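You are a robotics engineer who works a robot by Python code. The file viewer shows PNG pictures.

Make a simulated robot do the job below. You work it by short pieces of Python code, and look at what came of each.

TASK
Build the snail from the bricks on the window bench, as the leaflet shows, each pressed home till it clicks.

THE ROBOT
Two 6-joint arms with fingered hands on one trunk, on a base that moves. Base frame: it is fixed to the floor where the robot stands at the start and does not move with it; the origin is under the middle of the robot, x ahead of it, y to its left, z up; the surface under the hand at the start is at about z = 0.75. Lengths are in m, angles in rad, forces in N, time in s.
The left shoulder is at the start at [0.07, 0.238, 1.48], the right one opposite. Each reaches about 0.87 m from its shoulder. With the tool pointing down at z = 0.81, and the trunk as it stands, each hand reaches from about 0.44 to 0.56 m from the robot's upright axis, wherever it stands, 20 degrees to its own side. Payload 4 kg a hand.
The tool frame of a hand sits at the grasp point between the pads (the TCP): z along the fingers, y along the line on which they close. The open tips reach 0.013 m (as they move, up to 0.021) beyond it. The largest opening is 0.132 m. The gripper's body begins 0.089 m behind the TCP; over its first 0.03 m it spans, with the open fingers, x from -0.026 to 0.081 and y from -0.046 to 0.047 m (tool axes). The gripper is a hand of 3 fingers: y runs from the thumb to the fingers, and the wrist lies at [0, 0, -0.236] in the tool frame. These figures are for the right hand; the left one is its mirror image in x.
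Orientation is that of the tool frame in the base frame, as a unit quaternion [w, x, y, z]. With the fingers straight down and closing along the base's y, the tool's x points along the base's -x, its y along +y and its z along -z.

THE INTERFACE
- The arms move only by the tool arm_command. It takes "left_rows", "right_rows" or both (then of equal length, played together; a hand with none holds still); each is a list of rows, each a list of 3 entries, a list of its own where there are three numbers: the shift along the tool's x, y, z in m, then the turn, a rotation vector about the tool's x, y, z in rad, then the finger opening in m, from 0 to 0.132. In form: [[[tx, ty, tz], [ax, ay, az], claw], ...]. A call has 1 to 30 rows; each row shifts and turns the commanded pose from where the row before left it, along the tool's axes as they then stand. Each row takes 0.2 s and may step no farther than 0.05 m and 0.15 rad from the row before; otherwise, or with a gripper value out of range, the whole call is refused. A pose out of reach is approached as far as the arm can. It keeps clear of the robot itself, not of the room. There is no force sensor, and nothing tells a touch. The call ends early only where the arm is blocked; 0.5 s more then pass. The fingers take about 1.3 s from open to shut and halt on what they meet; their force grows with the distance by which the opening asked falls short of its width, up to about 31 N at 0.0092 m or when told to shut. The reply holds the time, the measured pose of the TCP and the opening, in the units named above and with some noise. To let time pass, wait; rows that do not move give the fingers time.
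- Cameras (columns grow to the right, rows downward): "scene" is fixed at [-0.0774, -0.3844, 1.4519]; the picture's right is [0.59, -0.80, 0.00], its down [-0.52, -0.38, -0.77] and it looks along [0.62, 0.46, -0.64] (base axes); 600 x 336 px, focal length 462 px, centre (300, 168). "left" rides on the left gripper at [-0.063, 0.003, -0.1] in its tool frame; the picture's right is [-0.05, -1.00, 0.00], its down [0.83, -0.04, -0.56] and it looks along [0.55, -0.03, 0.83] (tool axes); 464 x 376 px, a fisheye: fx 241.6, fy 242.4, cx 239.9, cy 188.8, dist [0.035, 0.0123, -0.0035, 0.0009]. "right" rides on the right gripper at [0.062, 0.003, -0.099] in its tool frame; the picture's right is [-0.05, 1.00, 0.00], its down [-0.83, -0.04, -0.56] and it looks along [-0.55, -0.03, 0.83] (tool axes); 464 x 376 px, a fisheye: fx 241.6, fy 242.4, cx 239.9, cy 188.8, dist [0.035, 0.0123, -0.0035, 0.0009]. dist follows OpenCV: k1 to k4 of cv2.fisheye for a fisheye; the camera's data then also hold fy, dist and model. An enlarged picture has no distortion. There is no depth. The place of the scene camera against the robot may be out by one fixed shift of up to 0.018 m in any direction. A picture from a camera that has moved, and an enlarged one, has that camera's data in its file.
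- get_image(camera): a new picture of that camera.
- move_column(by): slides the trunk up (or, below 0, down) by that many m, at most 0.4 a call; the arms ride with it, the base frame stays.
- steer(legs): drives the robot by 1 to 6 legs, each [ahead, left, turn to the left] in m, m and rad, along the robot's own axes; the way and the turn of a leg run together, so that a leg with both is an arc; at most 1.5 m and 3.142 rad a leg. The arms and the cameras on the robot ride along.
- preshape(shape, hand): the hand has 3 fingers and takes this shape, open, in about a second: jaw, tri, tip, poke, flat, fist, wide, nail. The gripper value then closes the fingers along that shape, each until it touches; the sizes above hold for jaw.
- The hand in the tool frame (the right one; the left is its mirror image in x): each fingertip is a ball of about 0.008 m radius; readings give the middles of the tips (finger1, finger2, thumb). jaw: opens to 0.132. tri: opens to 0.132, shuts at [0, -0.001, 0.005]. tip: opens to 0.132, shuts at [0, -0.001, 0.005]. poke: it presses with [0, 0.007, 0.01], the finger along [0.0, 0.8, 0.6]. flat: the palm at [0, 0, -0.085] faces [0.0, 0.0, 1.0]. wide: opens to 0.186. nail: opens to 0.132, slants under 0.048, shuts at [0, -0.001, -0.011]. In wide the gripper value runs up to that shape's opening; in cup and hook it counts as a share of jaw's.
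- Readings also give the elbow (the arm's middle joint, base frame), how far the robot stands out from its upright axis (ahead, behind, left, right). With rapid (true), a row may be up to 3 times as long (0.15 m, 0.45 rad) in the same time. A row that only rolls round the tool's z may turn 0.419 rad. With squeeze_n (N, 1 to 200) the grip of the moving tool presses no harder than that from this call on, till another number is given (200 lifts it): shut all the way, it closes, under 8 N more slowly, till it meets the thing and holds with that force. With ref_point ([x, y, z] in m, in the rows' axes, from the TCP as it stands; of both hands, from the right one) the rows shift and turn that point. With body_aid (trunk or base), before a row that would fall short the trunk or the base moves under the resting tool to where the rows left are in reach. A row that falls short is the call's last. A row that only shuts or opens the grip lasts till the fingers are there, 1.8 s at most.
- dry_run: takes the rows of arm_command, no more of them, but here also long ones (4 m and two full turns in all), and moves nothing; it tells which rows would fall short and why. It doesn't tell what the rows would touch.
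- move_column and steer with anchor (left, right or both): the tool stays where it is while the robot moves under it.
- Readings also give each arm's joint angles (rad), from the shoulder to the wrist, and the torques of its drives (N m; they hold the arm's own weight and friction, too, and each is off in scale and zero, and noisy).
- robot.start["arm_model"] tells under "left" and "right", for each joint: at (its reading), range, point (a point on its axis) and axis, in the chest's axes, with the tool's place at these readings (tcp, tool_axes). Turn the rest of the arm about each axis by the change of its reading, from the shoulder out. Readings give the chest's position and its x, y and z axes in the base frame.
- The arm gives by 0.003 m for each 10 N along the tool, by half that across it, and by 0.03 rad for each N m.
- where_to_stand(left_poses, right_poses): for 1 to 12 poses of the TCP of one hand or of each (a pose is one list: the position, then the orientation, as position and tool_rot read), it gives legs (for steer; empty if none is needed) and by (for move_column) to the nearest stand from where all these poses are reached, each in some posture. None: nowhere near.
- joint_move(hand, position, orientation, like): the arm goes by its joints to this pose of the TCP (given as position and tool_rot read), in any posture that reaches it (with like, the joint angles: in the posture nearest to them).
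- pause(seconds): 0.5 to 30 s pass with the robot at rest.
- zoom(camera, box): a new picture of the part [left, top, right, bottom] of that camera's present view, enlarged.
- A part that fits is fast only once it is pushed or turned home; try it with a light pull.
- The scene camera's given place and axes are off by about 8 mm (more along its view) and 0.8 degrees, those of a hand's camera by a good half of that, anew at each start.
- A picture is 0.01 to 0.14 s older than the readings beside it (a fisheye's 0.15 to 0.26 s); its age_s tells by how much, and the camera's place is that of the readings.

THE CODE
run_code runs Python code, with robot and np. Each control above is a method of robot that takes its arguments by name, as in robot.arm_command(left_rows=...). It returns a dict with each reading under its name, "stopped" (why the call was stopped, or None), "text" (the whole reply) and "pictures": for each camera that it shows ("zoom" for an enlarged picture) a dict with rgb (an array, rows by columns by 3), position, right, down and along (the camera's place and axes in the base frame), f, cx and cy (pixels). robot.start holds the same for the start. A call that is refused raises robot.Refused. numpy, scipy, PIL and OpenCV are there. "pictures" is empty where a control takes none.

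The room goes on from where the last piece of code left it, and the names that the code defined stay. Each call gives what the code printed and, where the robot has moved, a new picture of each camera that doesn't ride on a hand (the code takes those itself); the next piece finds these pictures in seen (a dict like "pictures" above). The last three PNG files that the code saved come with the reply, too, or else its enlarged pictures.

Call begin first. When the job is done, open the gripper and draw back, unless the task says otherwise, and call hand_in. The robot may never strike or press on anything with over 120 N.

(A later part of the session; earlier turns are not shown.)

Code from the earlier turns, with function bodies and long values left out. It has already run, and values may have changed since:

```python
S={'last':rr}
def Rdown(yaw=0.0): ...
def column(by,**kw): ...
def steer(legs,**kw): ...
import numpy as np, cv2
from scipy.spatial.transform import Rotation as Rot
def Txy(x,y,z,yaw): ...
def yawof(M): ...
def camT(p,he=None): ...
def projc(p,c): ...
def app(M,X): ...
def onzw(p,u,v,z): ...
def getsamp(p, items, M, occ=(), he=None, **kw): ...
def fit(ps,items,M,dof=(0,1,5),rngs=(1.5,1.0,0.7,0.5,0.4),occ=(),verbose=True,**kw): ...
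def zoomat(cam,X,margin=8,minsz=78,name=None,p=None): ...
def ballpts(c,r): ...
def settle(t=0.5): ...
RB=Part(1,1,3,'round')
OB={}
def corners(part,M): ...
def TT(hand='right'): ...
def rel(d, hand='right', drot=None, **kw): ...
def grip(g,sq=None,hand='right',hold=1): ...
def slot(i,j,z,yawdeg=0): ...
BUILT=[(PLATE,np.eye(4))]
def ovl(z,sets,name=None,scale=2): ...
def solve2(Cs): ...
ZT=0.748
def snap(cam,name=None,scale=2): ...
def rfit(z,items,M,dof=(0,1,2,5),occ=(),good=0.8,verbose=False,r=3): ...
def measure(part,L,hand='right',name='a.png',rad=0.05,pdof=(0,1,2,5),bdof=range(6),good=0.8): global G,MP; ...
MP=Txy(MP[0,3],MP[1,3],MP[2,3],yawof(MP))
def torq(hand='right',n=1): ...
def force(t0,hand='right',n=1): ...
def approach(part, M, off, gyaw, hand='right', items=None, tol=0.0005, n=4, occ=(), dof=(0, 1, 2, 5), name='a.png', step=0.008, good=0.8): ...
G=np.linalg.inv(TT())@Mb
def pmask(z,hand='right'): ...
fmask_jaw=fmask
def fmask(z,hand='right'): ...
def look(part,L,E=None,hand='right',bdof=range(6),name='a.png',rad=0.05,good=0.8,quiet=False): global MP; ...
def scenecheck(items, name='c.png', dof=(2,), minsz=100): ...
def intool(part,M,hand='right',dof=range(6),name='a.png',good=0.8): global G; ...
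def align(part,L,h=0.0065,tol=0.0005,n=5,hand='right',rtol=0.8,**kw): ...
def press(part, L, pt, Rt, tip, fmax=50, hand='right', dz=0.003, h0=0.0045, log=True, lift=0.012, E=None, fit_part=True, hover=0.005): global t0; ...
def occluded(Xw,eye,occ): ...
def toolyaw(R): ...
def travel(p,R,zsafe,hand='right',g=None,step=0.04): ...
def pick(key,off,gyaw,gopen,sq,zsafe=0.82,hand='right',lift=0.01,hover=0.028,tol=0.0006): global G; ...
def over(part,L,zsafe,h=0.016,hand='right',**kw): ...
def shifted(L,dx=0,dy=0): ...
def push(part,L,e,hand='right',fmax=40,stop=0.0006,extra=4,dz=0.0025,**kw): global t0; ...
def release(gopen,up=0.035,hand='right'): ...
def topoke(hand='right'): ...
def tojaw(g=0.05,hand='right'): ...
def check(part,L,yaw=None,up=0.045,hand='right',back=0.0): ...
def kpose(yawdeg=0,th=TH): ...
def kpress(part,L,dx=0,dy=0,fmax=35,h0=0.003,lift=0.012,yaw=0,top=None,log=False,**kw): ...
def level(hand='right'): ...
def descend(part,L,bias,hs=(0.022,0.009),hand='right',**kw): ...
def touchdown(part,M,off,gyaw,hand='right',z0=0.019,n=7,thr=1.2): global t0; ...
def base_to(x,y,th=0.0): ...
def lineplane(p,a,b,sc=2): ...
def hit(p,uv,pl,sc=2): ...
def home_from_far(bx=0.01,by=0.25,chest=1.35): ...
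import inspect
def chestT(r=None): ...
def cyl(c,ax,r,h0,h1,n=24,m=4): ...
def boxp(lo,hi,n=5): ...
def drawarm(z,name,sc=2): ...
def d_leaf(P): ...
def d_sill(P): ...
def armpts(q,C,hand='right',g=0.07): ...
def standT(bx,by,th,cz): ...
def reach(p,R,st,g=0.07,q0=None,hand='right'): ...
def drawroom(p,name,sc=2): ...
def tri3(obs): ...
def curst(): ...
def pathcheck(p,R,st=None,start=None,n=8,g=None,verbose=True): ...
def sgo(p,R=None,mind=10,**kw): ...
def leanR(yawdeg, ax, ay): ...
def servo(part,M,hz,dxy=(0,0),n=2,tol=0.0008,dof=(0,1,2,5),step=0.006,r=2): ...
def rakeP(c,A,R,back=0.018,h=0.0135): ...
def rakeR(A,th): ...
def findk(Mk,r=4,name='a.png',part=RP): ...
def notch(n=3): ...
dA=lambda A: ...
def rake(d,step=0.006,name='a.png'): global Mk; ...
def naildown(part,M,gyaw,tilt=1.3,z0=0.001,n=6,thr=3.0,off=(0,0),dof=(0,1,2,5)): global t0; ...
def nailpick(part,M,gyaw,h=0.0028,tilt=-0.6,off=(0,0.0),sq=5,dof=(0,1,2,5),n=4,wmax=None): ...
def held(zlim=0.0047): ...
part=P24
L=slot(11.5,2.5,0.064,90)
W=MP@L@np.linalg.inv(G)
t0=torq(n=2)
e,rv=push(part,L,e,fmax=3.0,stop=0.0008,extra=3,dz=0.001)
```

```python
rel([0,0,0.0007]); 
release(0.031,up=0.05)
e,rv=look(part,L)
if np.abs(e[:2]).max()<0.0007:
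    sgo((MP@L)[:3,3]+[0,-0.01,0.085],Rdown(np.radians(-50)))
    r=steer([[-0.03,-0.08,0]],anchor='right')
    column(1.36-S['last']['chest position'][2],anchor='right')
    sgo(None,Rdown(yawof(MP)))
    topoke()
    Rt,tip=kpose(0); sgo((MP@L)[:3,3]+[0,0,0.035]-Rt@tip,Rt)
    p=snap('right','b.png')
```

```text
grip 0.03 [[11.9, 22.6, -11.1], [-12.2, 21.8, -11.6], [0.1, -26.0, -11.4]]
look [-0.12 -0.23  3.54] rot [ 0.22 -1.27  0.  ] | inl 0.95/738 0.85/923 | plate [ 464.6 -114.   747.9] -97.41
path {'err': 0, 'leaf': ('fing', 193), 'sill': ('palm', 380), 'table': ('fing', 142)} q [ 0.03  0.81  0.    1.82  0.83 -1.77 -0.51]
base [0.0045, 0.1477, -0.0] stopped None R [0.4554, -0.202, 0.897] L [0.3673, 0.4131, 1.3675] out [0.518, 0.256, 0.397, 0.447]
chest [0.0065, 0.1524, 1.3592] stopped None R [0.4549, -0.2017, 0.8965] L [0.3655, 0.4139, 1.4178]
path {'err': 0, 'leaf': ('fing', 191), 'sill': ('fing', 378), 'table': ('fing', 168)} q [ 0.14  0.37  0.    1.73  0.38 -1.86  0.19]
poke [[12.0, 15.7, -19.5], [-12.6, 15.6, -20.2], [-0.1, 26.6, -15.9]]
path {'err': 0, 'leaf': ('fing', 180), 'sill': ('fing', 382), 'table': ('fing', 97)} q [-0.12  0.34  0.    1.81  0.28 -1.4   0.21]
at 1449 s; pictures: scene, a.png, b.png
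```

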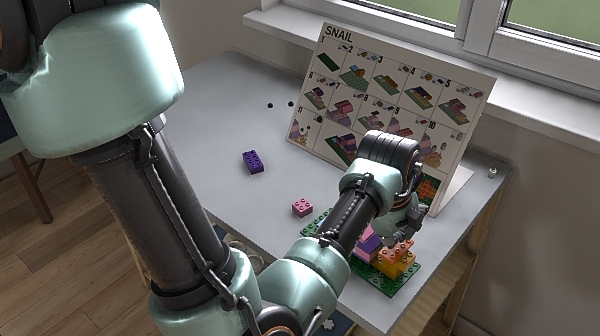

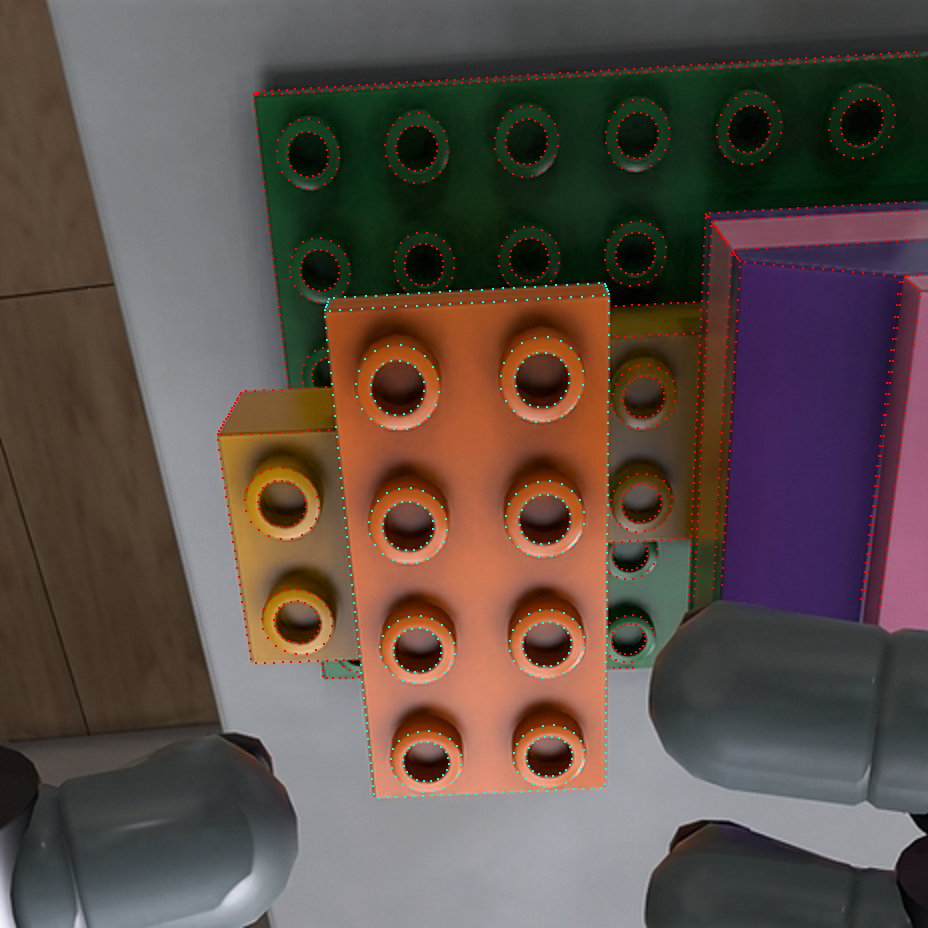

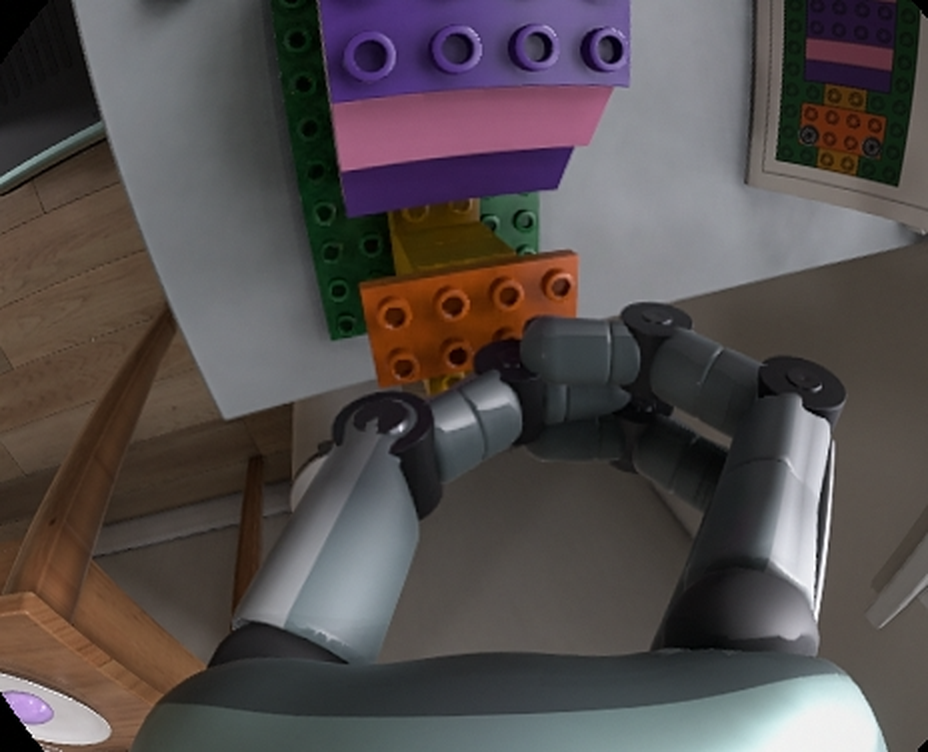

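```python
h=kpress(part,L,0,0,fmax=24,h0=0.0035,lift=0.06,log=True)
level(); tojaw(0.03)
e,rv=look(part,L,E=L,bdof=(2,3,4))
sgo([0.46,-0.10,0.92]); 
r=steer([[0.0,0.10,0]])
z=scenecheck([(part,L)],dof=(2,3,4),minsz=70)
```

```text
F [-0.4 -0.3  1.3] tip [-0.34  0.53  4.55] tilt [-0.3  0.2 -0.1] inl 0.79
   F [ 0.6 -0.8  1.5] tip [-0.35  0.83  1.97] tilt [-0.3  0.2 -0.2] inl 0.77
   F [-0.4 -1.5  7.1] tip [0.36 0.76 2.18] tilt [-0.4  0.5 -0.3] inl 0.75
   F [-2.4 -0.1 11.8] tip [0.75 0.94 0.5 ] tilt [0.4 0.2 0.3] inl 0.77
   F [-1.4 -1.2 15.1] tip [ 0.77  0.35 -0.58] tilt [-0.1  0.   0.1] inl 0.78
   F [-0.9 -2.  16.9] tip [ 0.78 -0.17 -1.32] tilt [0.1 0.3 0.1] inl 0.78
   F [-1.3 -1.4 23.8] tip [ 0.84 -0.23 -1.52] tilt [ 0.1  0.3 -0.5] inl 0.77
   F [-0.5 -1.4 23.8] tip [ 0.86 -0.24 -1.4 ] tilt [-0.1  0.   0.2] inl 0.77
   F [-0.8 -0.2 25.9] tip [ 0.78 -0.3  -1.63] tilt [0.  0.1 0.1] inl 0.77
press at 0 0 1N:4.5 2N:2.0 7N:2.2 12N:0.5 15N:-0.6 17N:-1.3 24N:-1.5 24N:-1.4 26N:-1.6
grip 0.0299 [[12.5, 22.3, 4.9], [-12.4, 22.4, 4.6], [0.5, -23.5, 3.5]]
look [-0.   -0.    0.03] rot [ 0.05 -0.17 -0.  ] | inl 0.98/689 0.83/619 | plate [ 464.7 -111.7  747.4] -97.7
path {'err': 0, 'leaf': ('fing', 189), 'sill': ('fing', 383), 'table': ('fing', 154)} q [ 0.18  0.03  0.    1.82  0.03 -2.    0.14]
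base [0.0089, 0.2536, 0.005] stopped None R [0.4608, 0.0002, 0.9207] L [0.3653, 0.5155, 1.4179] out [0.518, 0.256, 0.399, 0.308]
scene plate [ 464.4 -110.8  747.4] inl 0.74
   scene: height 0.17 tilt [0.07 0.18 0.  ] inl 0.92/403
at 1472 s; pictures: scene, a.png, c.png
```

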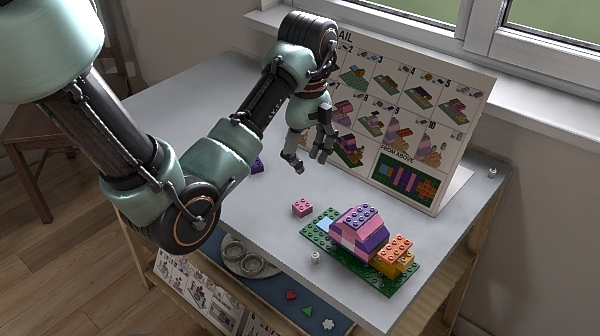

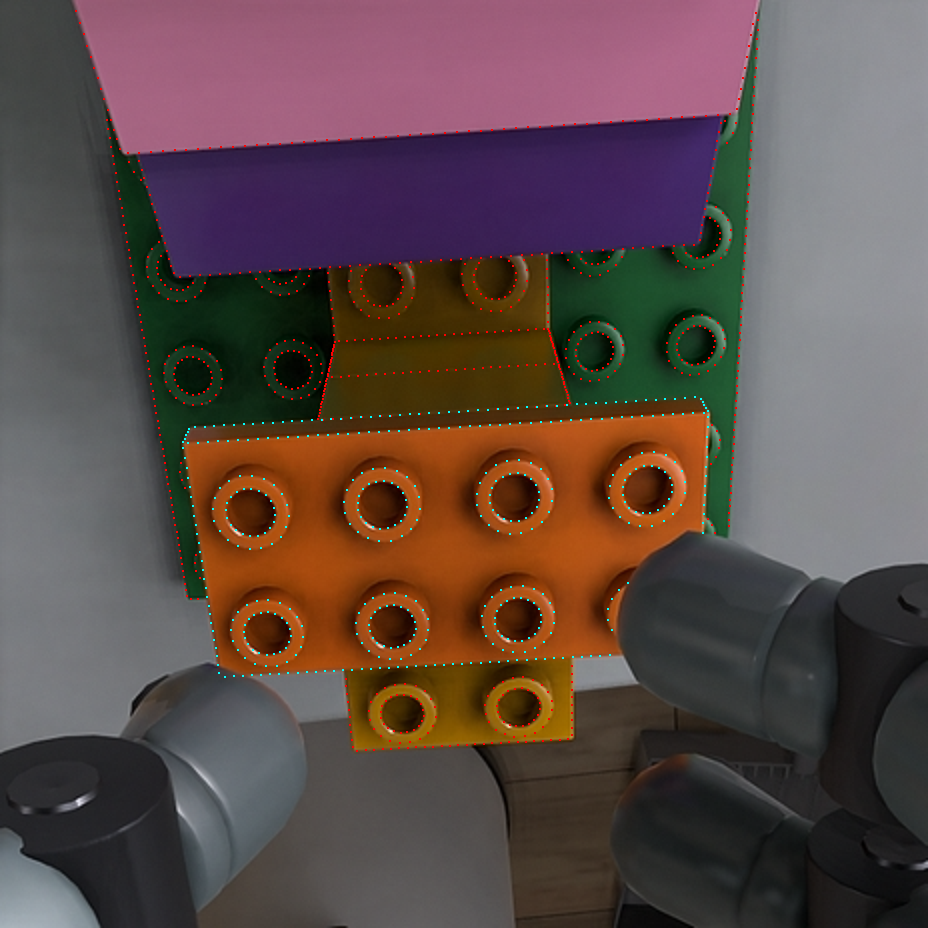

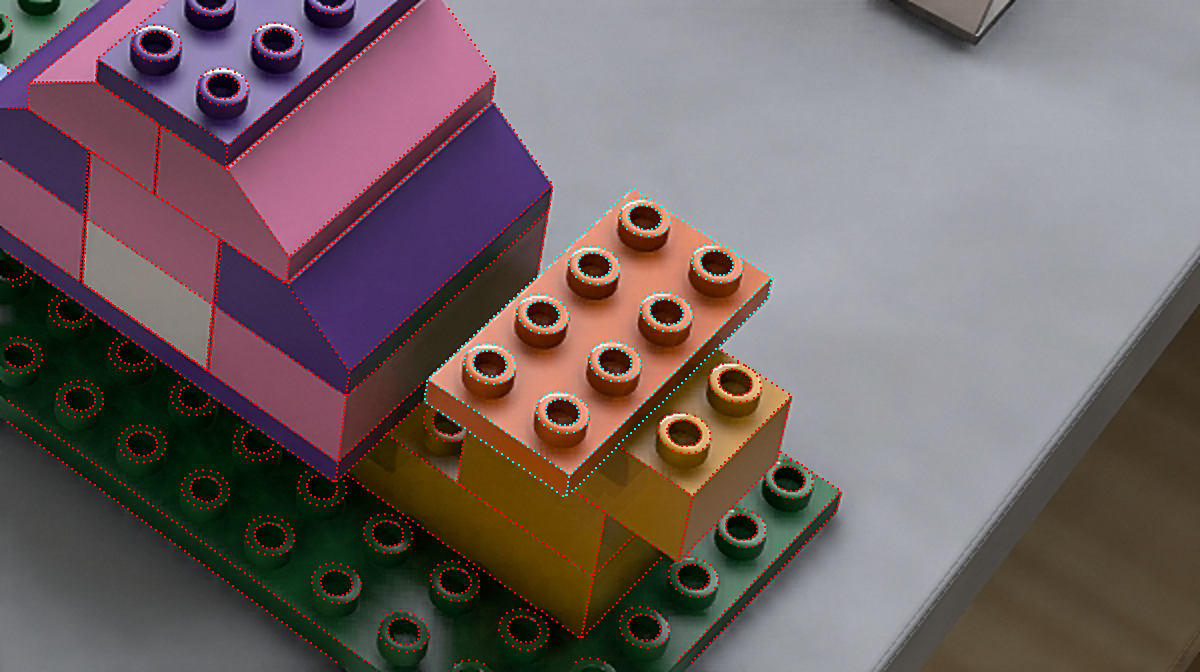

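```python
BUILT.append((part,L))
ps=snap('scene'); c=onzw(ps,315.2,254.0,ZT+0.0232); print(c)
yw=yawof(MP)+np.radians(90)
Mw=Txy(c[0],c[1],ZT,yw)
sgo([0.40,-0.03,0.90],Rdown(yw))
sgo([c[0]-0.002,c[1],0.805],Rdown(yw),g=0.028)
z=fmask(zoomat('right',corners(RB,Mw),margin=16),'right'); M=rfit(z,RB,Mw,r=6,dof=(0,1)); ovl(z,[(RB,M)],'a.png'); print(M[:3,3],fit.q['inl'],fit.q['n'])
p=snap('right','b.png')
```

```text
[ 0.3914 -0.0623  0.7712]
path {'err': 0, 'leaf': ('fing', 219), 'sill': ('fing', 396), 'table': ('fing', 172)} q [-0.04  0.21  0.    2.    0.22 -1.95 -1.34]
path {'err': 0, 'leaf': ('fing', 235), 'sill': ('palm', 446), 'table': ('fing', 77)} q [-0.12  0.27  0.    1.76  0.26 -1.64 -1.38]
[ 0.3905 -0.0627  0.748 ] 0.9529411764705882 85
at 1478 s; pictures: scene, a.png, b.png
```

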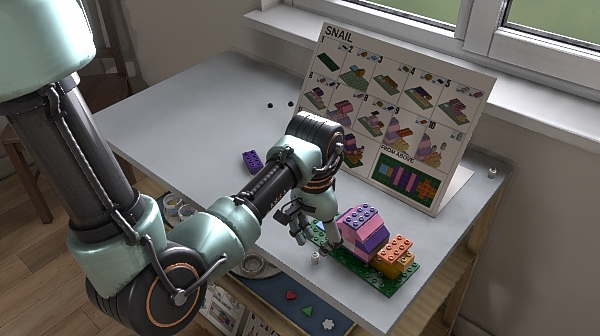

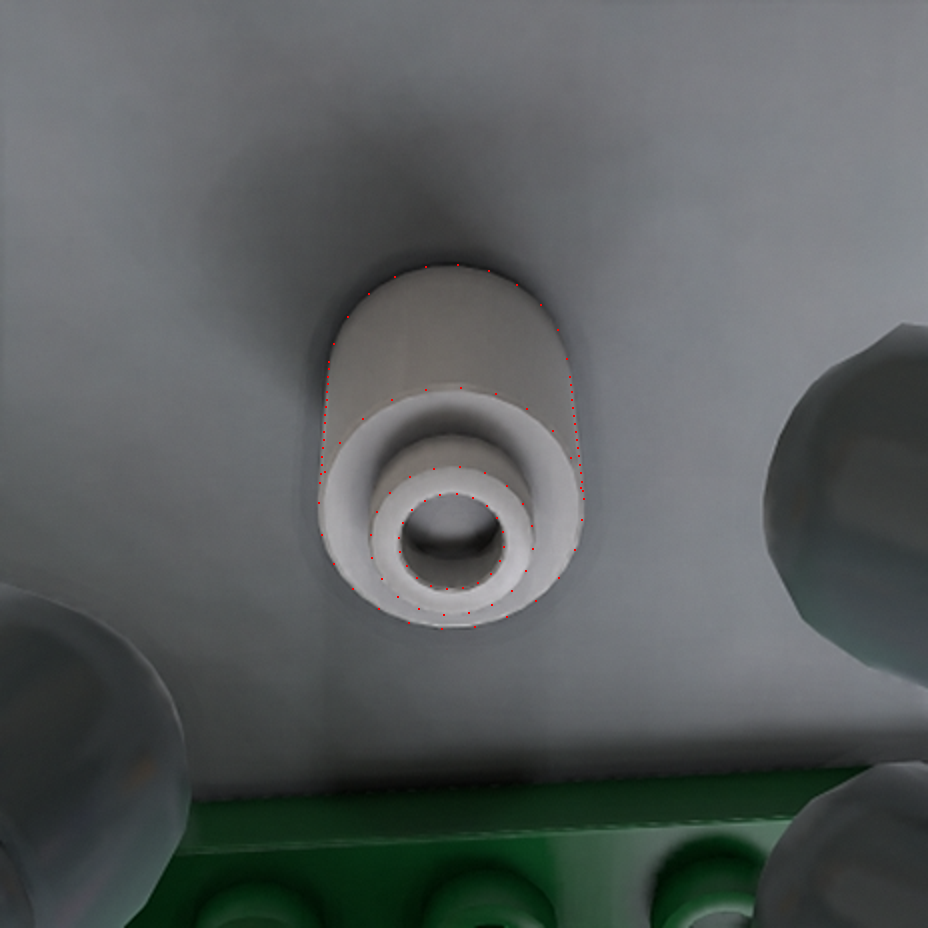

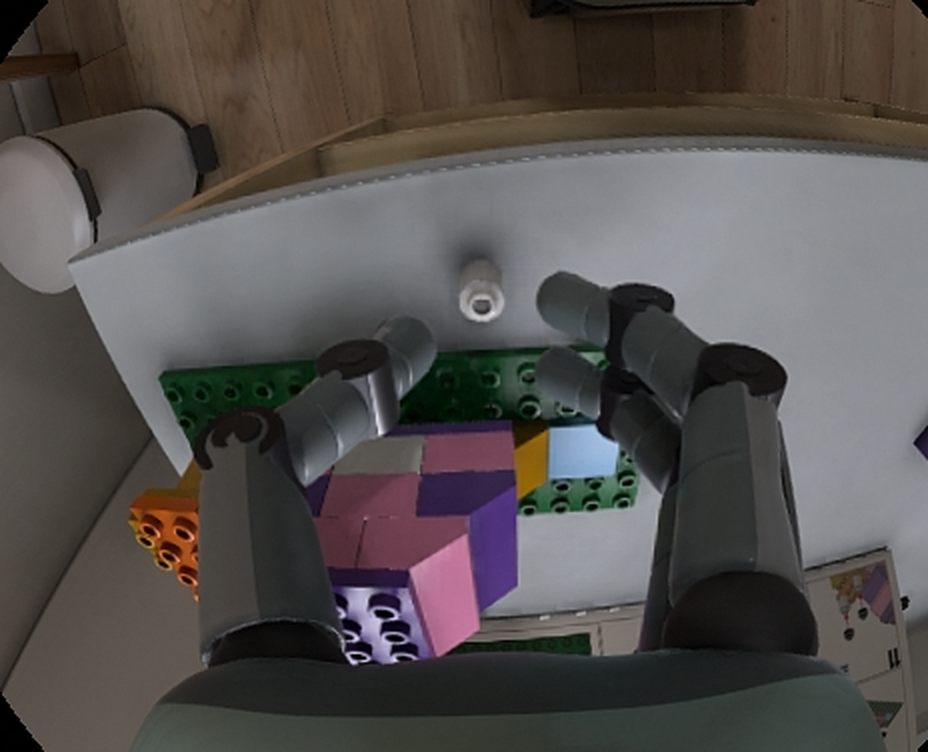

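```python
part=RB; OB['white1']=[RB,M]
off=np.array([0,-0.0025,0.021]); D3=(0,1,2); D5=(0,1,2,3,4)
M=approach(part,M,off+[0,0,0.016],0.0,n=1,tol=0.001,dof=D3)
M=approach(part,M,off,0.0,n=4,tol=0.0005,dof=D3)
grip(0.0,7); settle(); M=intool(part,M,dof=D5)
rel([0,0,0.008],step=0.004); settle(); M=intool(part,TT('right')@G,dof=D5)
r=robot.pause(seconds=2); S['last']=r; M=intool(part,TT('right')@G,dof=D5); print(r['right_grip_width'],r['right_fingertips'])
```

```text
to go [  1.1  -3.3 -19.7] [0.  0.3 0.1] inl 1.00/85
  to go [ 1.3 -0.4 -0.6] [-0.1  0.2  0.1] inl 0.88/86
  to go [  1.4  -0.5 -16.9] [-0.1  0.2  0.1] inl 0.88/86
  to go [-1.4  1.   1. ] [ 0.2 -0.1 -0.1] inl 0.93/85
  to go [ 0.2  0.  -0.2] [ 0.2 -0.1 -2.1] inl 0.88/85
  to go [0.  0.5 0.4] [-0.1  0.2 -0.2] inl 0.87/85
grip 0.0085 [[11.6, 8.7, 4.2], [-11.7, 11.8, 4.5], [0.3, -10.6, 3.1]]
in tool [-0.7  4.9 19.8] tilt [ 1.  -0.1] yaw 179.2 world [391.7 -60.9 749.9] inl 0.86/36
in tool [-1.8  3.7 21.9] tilt [1.  1.8] yaw 179.1 world [393.2 -62.4 756.2] inl 0.88/33
in tool [-1.   3.2 21.3] tilt [0.7 3. ] yaw 179.1 world [392.3 -62.9 756.7] inl 0.88/34
0.0073 [[0.0127, 0.0091, 0.0049], [-0.0127, 0.0116, 0.0055], [0.0003, -0.0106, 0.0031]]
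at 1488 s; pictures: scene, a.png
```

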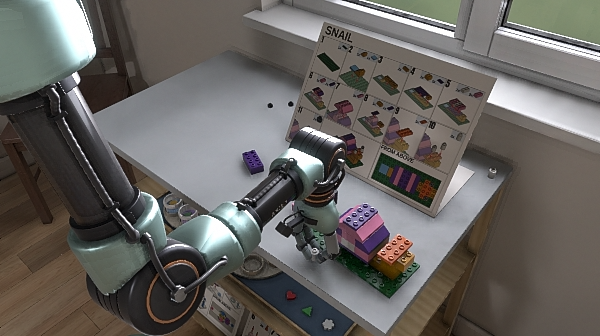

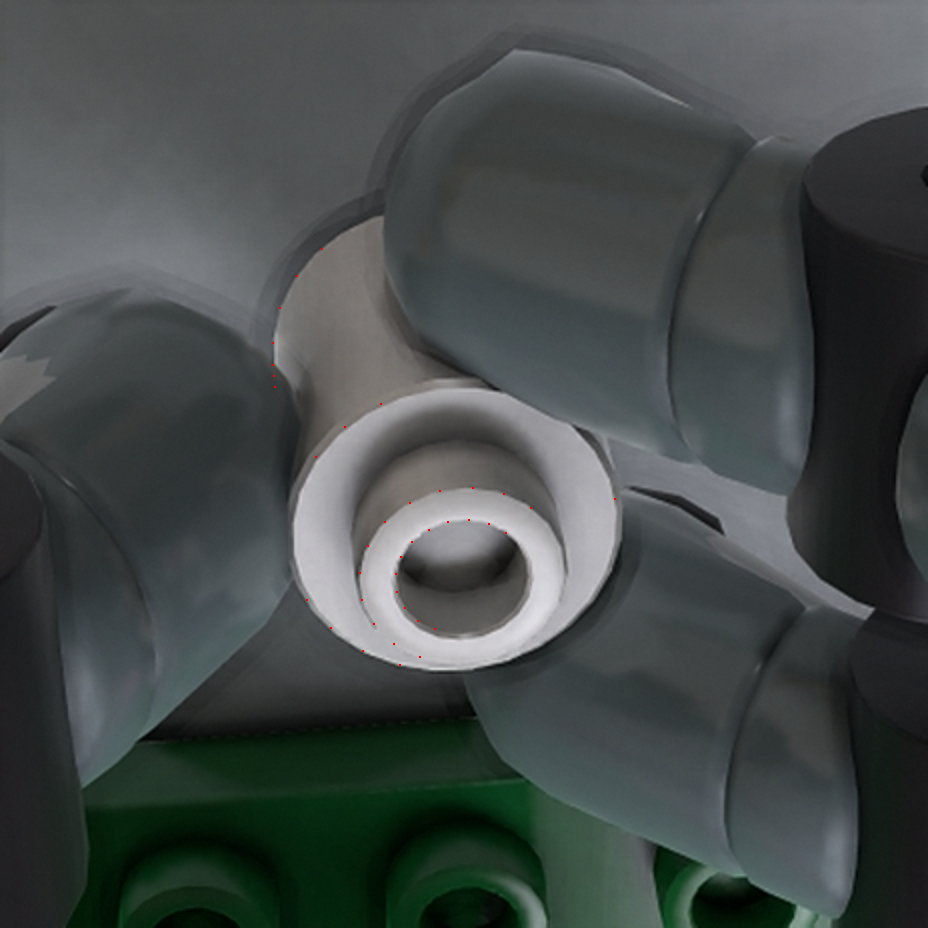

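```python
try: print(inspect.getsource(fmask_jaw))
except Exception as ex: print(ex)
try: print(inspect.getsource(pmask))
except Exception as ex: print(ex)
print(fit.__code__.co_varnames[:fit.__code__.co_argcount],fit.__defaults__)
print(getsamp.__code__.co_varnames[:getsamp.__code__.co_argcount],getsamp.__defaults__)
z=zoomat('right',corners(part,M)); print(z.keys()); zm=fmask(dict(z)); print([ (k,getattr(v,'shape',None),getattr(v,'dtype',None)) for k,v in zm.items() if k not in z])
for k in range(3):
    z=zoomat('right',corners(part,M)); M1=fit(z,part,M,dof=D5,rngs=(1.0,0.7,0.5,0.4),verbose=False); G1=np.linalg.inv(TT('right'))@M1
    print(np.round(G1[:3,3]*1000,2),np.round(np.degrees(G1[:2,2]),1),fit.q['inl'],fit.q['n'])
ovl(z,[(part,M1)],'a.png')
```

```text
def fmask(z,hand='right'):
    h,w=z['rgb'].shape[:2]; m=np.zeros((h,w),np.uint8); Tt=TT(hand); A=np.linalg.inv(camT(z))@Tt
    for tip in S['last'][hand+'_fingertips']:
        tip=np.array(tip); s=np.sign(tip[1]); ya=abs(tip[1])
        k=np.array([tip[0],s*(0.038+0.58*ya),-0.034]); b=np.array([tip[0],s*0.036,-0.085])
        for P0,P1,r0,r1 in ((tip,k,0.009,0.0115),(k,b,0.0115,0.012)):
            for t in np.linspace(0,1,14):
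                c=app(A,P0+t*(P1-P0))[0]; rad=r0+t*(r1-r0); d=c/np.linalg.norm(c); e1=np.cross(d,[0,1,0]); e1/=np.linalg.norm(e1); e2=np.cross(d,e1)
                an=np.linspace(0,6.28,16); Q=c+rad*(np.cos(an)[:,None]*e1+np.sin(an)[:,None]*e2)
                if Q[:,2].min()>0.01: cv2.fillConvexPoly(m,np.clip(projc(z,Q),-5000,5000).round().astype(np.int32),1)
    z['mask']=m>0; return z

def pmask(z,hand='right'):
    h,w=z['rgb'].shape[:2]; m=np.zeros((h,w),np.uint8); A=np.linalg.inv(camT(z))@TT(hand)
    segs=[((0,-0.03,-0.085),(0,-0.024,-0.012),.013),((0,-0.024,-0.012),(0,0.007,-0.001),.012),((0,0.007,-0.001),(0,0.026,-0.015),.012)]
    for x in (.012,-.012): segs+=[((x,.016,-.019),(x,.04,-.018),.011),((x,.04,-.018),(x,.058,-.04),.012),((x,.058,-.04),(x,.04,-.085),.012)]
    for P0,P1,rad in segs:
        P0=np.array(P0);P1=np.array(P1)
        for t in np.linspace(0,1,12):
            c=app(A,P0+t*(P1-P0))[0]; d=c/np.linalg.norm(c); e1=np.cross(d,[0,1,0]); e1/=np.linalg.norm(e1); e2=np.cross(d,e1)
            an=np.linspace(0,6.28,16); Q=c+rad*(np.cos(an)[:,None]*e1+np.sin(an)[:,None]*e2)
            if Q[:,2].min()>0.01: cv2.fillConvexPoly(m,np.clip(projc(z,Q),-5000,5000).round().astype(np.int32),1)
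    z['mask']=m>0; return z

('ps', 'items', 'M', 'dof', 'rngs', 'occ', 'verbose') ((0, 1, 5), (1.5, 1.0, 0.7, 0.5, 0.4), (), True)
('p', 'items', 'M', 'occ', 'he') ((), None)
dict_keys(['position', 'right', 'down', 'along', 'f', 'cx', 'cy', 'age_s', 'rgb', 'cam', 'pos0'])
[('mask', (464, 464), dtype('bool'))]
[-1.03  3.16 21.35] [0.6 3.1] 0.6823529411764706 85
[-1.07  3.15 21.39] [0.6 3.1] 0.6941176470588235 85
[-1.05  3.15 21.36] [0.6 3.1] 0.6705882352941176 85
at 1488 s; pictures: a.png
```

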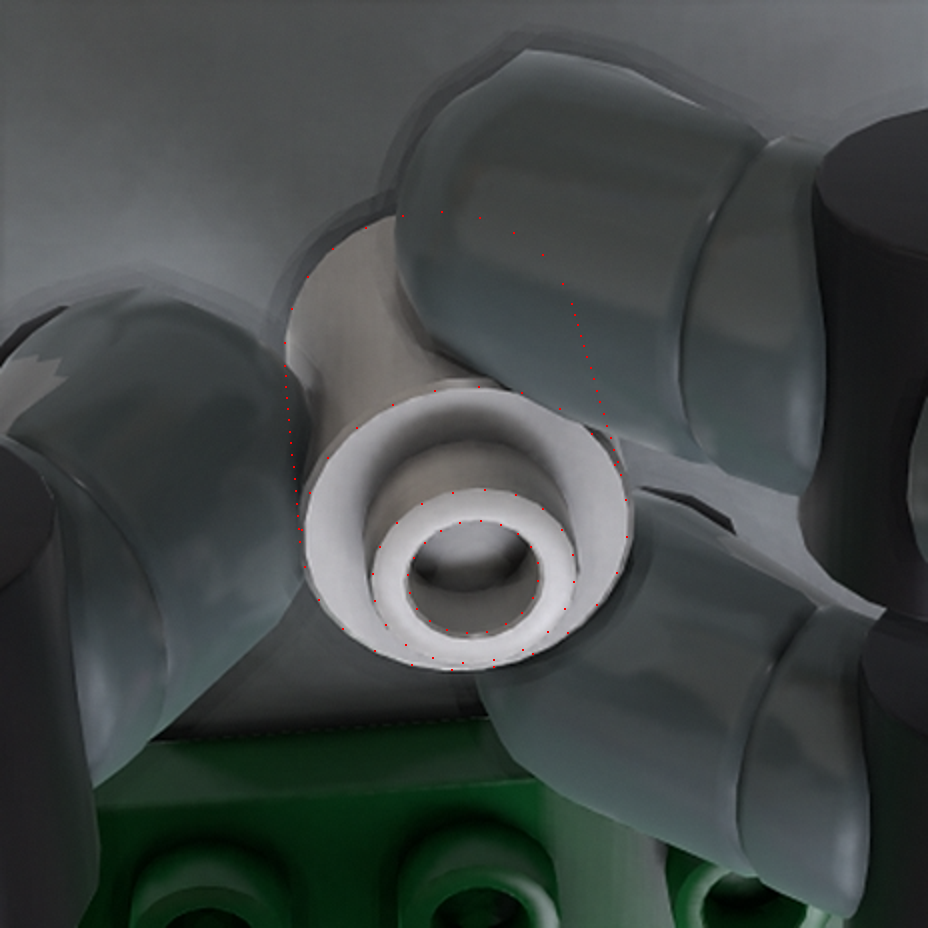

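```python
def rmask(z,hand='right'):
    h,w=z['rgb'].shape[:2]; m=np.zeros((h,w),np.uint8); A=np.linalg.inv(camT(z))@TT(hand)
    tips=np.array(S['last'][hand+'_fingertips']); nail=S['last'][hand+'_shape']=='nail'
    for tip,s,rad in ((tips[0],1,0.0078),(tips[2],-1,0.0080)):
        k=tip+(np.array([0,s*0.021,-0.005]) if nail else np.array([0,s*0.016,-0.015]))
        for t in np.linspace(0,1,8):
            c=app(A,tip+t*(k-tip))[0]; d=c/np.linalg.norm(c); e1=np.cross(d,[0,1,0]); e1/=np.linalg.norm(e1); e2=np.cross(d,e1)
            an=np.linspace(0,6.28,20); Q=c+rad*(np.cos(an)[:,None]*e1+np.sin(an)[:,None]*e2)
            cv2.fillConvexPoly(m,np.clip(projc(z,Q),-5000,5000).round().astype(np.int32),1)
    z['mask']=m>0; return z
def intool_r(part,M,dof=D5,name='a.png',p=None):
    global G
    z=rmask(zoomat('right',corners(part,M),p=p)); M=rfit(z,part,M,dof=dof,good=0.7); G=np.linalg.inv(TT('right'))@M; S['z1']=z
    print('in tool',np.round(G[:3,3]*1000,2),'tilt',np.round(np.degrees(G[:2,2]),1),'world',np.round(M[:3,3]*1000,1),'inl %.2f/%d'%(fit.q['inl'],fit.q['n']),'w',S['last']['right_grip_width'])
    if name: ovl(z,[(part,M)],name)
    return M
measure_sq=measure
def measure_r(part,L,hand='right',name='a.png',rad=0.04,pdof=(0,1,2,5),bdof=None,good=0.8):
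    global MP,G
    bdof=S.get('rdof',D5) if bdof is None else bdof
    Mb=TT(hand)@G; p=snap(hand)
    z1=rmask(zoomat(hand,corners(part,Mb),p=p),hand)
    z2=fmask(zoomat(hand,np.r_[ballpts((MP@L)[:3,3],rad),corners(part,Mb)],p=p),hand)
    Mb=rfit(z1,part,Mb,dof=bdof,good=0.65); q1=fit.q
    MP=rfit(z2,BUILT,MP,dof=pdof,occ=[(part,Mb)],good=good); q2=fit.q
    G=np.linalg.inv(TT(hand))@Mb
    E=np.linalg.inv(MP)@Mb; e=E[:3,3]-L[:3,3]; rv=Rot.from_matrix(E[:3,:3]@L[:3,:3].T).as_rotvec()
    print('err',np.round(e*1000,2),'rot',np.round(np.degrees(rv),2),'| inl %.2f/%d %.2f/%d'%(q1['inl'],q1['n'],q2['inl'],q2['n']),'| plate',np.round(MP[:3,3]*1000,1),round(np.degrees(yawof(MP)),2),'| G',np.round(G[:3,3]*1000,1),np.round(np.degrees(G[:2,2]),1))
    if name: ovl(z2,[(BUILT,MP),(part,Mb)],name)
    S['z1'],S['z2'],S['Mb'],S['q']=z1,z2,Mb,(q1,q2)
    return e,rv
measure=measure_r
M=intool_r(part,M1)
L=slot(12,1,0.0704,90)
sgo([0.385,-0.065,0.865],step=0.015); M=intool_r(part,TT('right')@G)
r=steer([[-0.02,-0.08,0]],anchor='right')
e,rv=over(part,L,0.865,h=0.014)
ovl(S['z1'],[(part,S['Mb'])],'b.png')
```

```text
in tool [-0.85  3.16 21.05] tilt [0.6 3. ] world [392.2 -62.9 757. ] inl 0.81/59 w 0.0073
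path {'err': 0, 'leaf': ('fing', 228), 'sill': ('palm', 445), 'table': ('fing', 61)} q [-0.12  0.35  0.    1.95  0.36 -1.8  -1.27]
in tool [-0.59  3.23 20.67] tilt [0.6 2.9] world [387.9 -61.  842.5] inl 0.82/60 w 0.0073
base [-0.0161, 0.1723, 0.009] stopped None R [0.3858, -0.064, 0.8633] L [0.346, 0.4346, 1.4191] out [0.437, 0.258, 0.399, 0.297]
tool yaw -8.5 [ 0.4282 -0.2     0.8382]
err [ 0.24  1.35 14.27] rot [0.61 0.13 0.04] | inl 0.82/60 0.86/748 | plate [ 463.5 -111.3  748. ] -97.56 | G [-0.5  3.3 20.5] [1.1 2.9]
at 1496 s; pictures: scene, a.png, b.png
```

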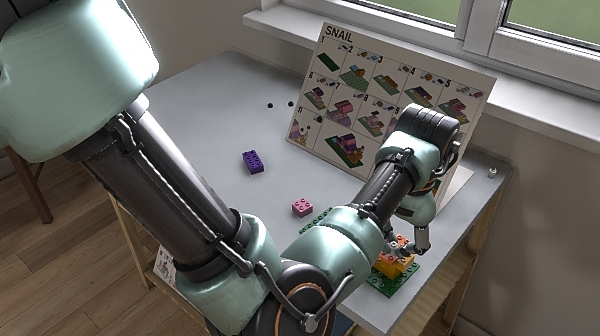

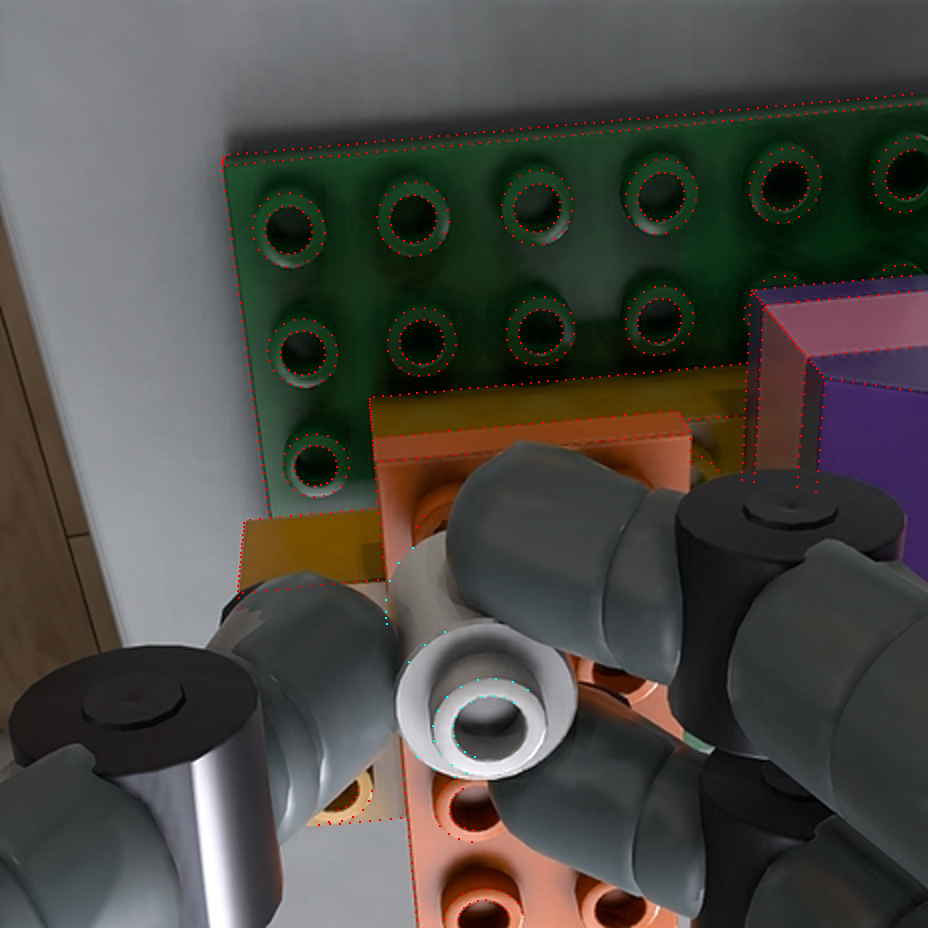

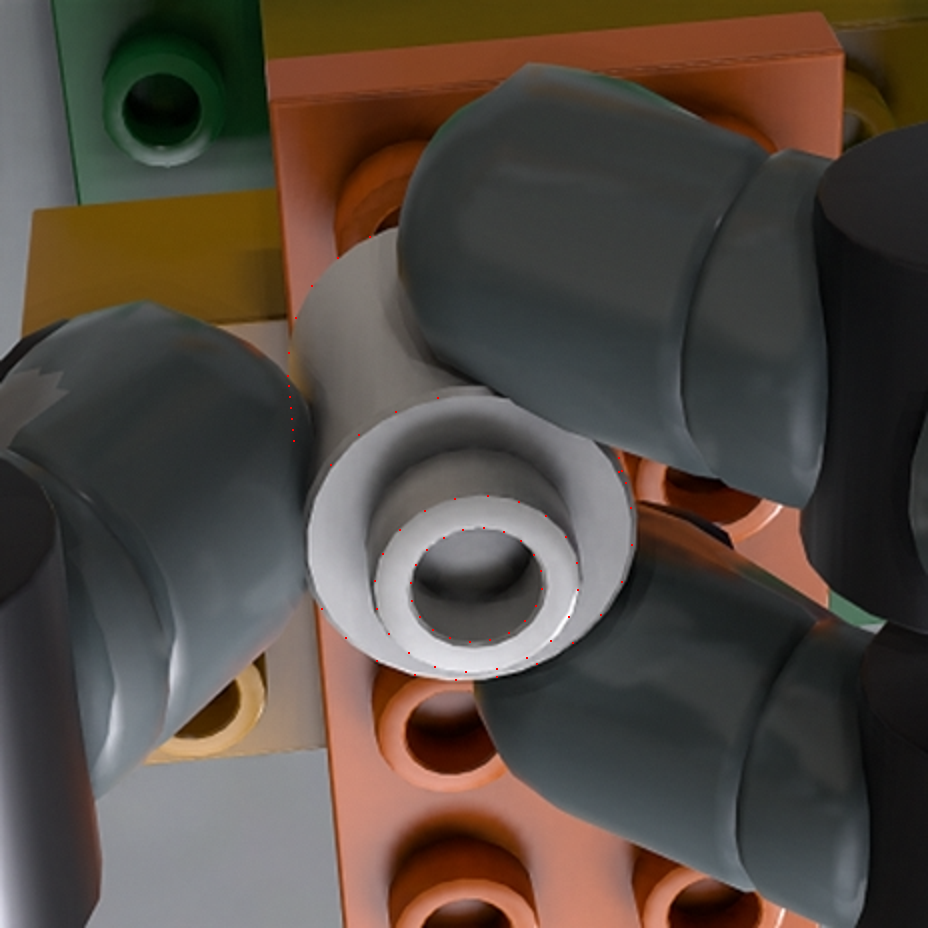

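```python
e,rv=align(part,L,h=0.0058,n=4,tol=0.0004,rtol=1.5)
if not S['slip']:
    e,rv=push(part,L,e,fmax=7.0,stop=0.0008,extra=3,dz=0.0012)
ovl(S['z1'],[(part,S['Mb'])],'b.png')
```

```text
err [-0.32 -0.48  7.35] rot [-0.14 -0.08 -0.  ] | inl 0.85/60 0.86/738 | plate [ 463.1 -111.3  748.5] -97.61 | G [-0.7  3.3 20.8] [1.1 3. ]
err [0.11 0.64 5.87] rot [-0.19  0.03 -0.02] | inl 0.83/59 0.84/751 | plate [ 463.3 -112.   747.6] -97.59 | G [-0.5  3.3 20.6] [1.1 2.9]
err [ 0.02 -0.29  5.55] rot [-0.18 -0.03  0.  ] | inl 0.85/60 0.83/739 | plate [ 462.9 -112.4  749. ] -97.61 | G [-0.6  3.3 20.8] [1.1 3. ]
err [ 0.22 -0.73  3.54] rot [-0.2  -0.09 -0.  ] | inl 0.82/60 0.83/739 | plate [ 464.3 -111.5  748.5] -97.72 | G [-0.6  3.3 20.8] [1.1 3. ]
     F [ 0.1 -0.   0.2]
err [-0.04  0.33  2.88] rot [-0.03  0.41  0.01] | inl 0.83/59 0.85/750 | plate [ 463.7 -110.5  748.7] -97.73 | G [-0.6  3.4 20.7] [1.3 2.5]
     F [0.5 0.1 0.6]
err [-0.15  0.14  2.54] rot [ 0.27 -0.19  0.04] | inl 0.83/59 0.84/748 | plate [ 463.9 -110.5  748.5] -97.76 | G [-0.5  3.2 20.1] [1.6 3.1]
     F [-0.1 -0.8  2.6]
err [-0.08 -0.1   2.28] rot [0.44 0.89 0.05] | inl 0.86/59 0.82/793 | plate [ 462.8 -113.   748.6] -97.66 | G [-0.4  3.7 19.5] [1.6 2. ]
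     F [ 0.9 -1.2  4. ]
err [-0.3  -0.28  0.74] rot [-0.62  2.35 -0.  ] | inl 0.90/58 0.83/757 | plate [ 464.6 -111.6  748.4] -97.5 | G [-0.   4.1 19.4] [0.5 0.5]
     F [0.6 0.1 3.4]
err [-0.05 -0.03 -0.51] rot [ 0.14 -0.36  0.03] | inl 0.79/58 0.83/801 | plate [ 463.9 -111.3  747.5] -97.55 | G [-0.4  3.7 19.5] [1.2 3.3]
     F [ 0.7 -0.2  4.3]
err [-0.18 -0.31  0.15] rot [-0.19  0.   -0.38] | inl 0.85/59 0.83/780 | plate [ 464.2 -111.9  747.2] -97.7 | G [ 0.2  4.1 18.4] [1. 3.]
     F [-1.5 -0.7  5. ]
err [-0.05 -0.22 -0.15] rot [ 0.07 -0.05  0.22] | inl 0.81/59 0.85/772 | plate [ 464.3 -111.8  747.2] -97.72 | G [-0.1  4.1 18.4] [1.5 2.9]
     F [ 0.3 -1.2  7. ]
     unloaded F [-0.1  0.8  0.4]
at 1510 s; pictures: scene, a.png, b.png
```

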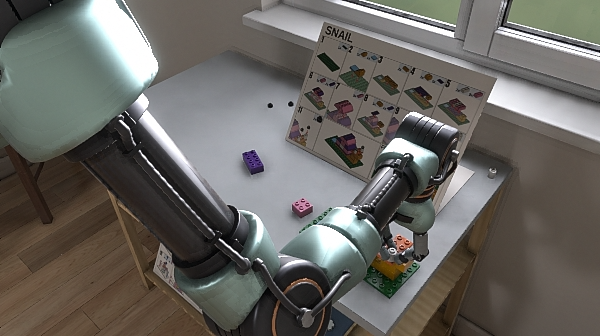

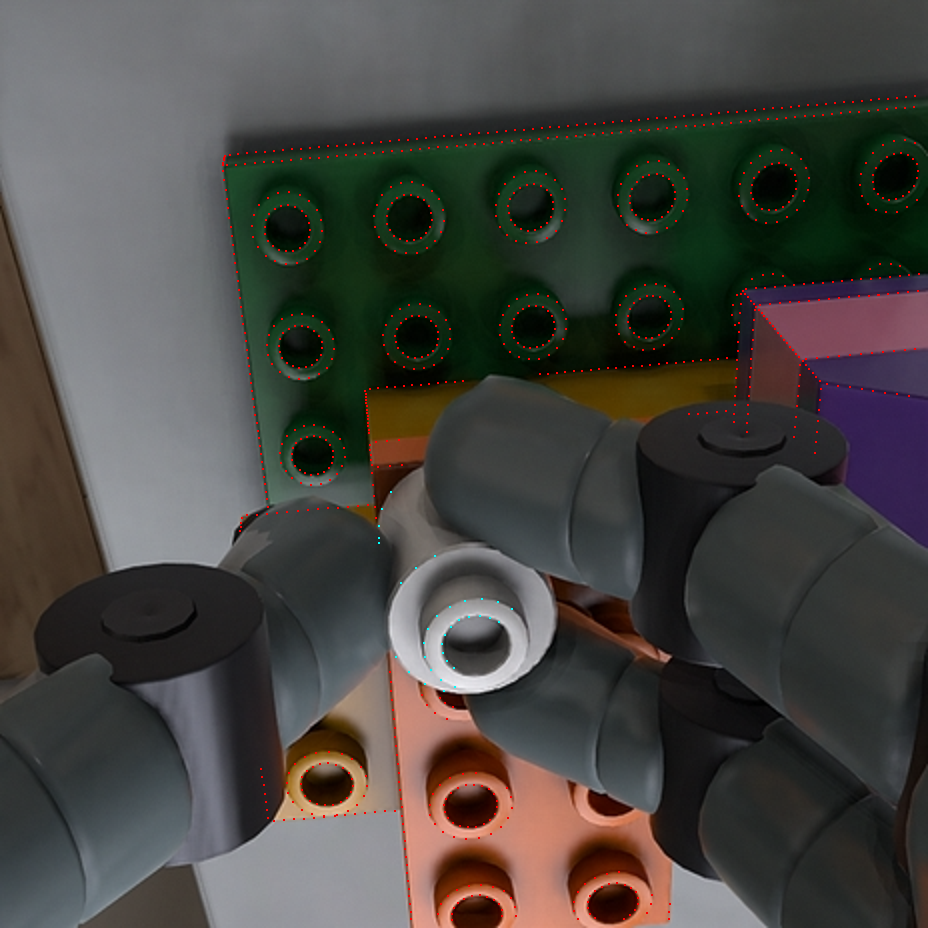

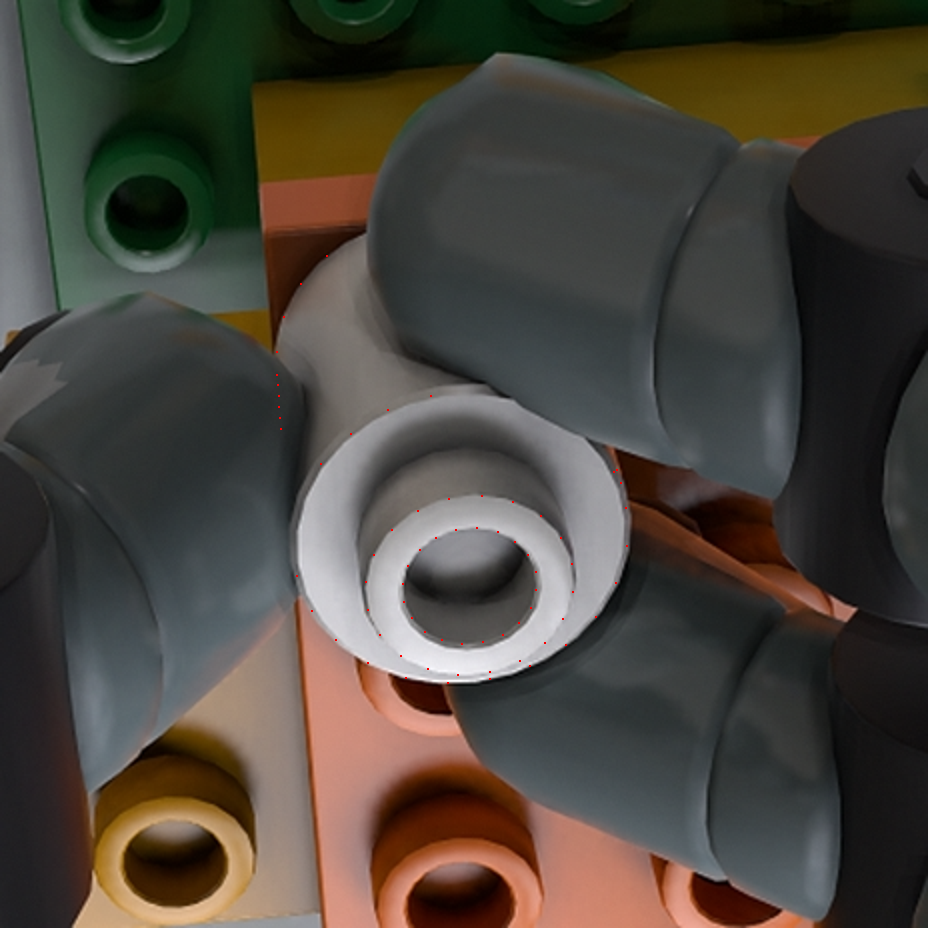

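```python
S['E']=L
grip(0.0135); settle(); rel([0,0,0.004],step=0.002); grip(0.024); rel([0,0,0.035],step=0.008); settle()
e,rv=look(part,L,E=L,bdof=(2,3,4))
sgo([0.44,-0.08,0.90]); r=steer([[0.0,0.06,0]])
z=scenecheck([(part,L)],dof=(2,),minsz=60)
```

```text
grip 0.0123 [[12.6, 13.8, 5.5], [-11.8, 16.1, 4.5], [-0.4, -14.1, 4.0]]
grip 0.0243 [[11.4, 20.0, 5.1], [-12.2, 19.6, 4.6], [-0.9, -20.6, 4.0]]
look [ 0.    0.   -0.61] rot [-0.09 -0.15 -0.  ] | inl 0.92/170 0.84/1062 | plate [ 463.1 -111.9  748. ] -97.56
path {'err': 0, 'leaf': ('fing', 227), 'sill': ('palm', 407), 'table': ('fing', 149)} q [ 0.17  0.1   0.    1.76  0.16 -1.96 -1.37]
base [-0.0149, 0.2322, 0.004] stopped None R [0.4396, -0.0174, 0.9] L [0.3445, 0.4951, 1.4178] out [0.499, 0.258, 0.4, 0.318]
scene plate [ 463.8 -111.7  748. ] inl 0.85
   scene: height -0.03 tilt [ 0.  0. -0.] inl 0.84/86
at 1519 s; pictures: scene, a.png, c.png
```

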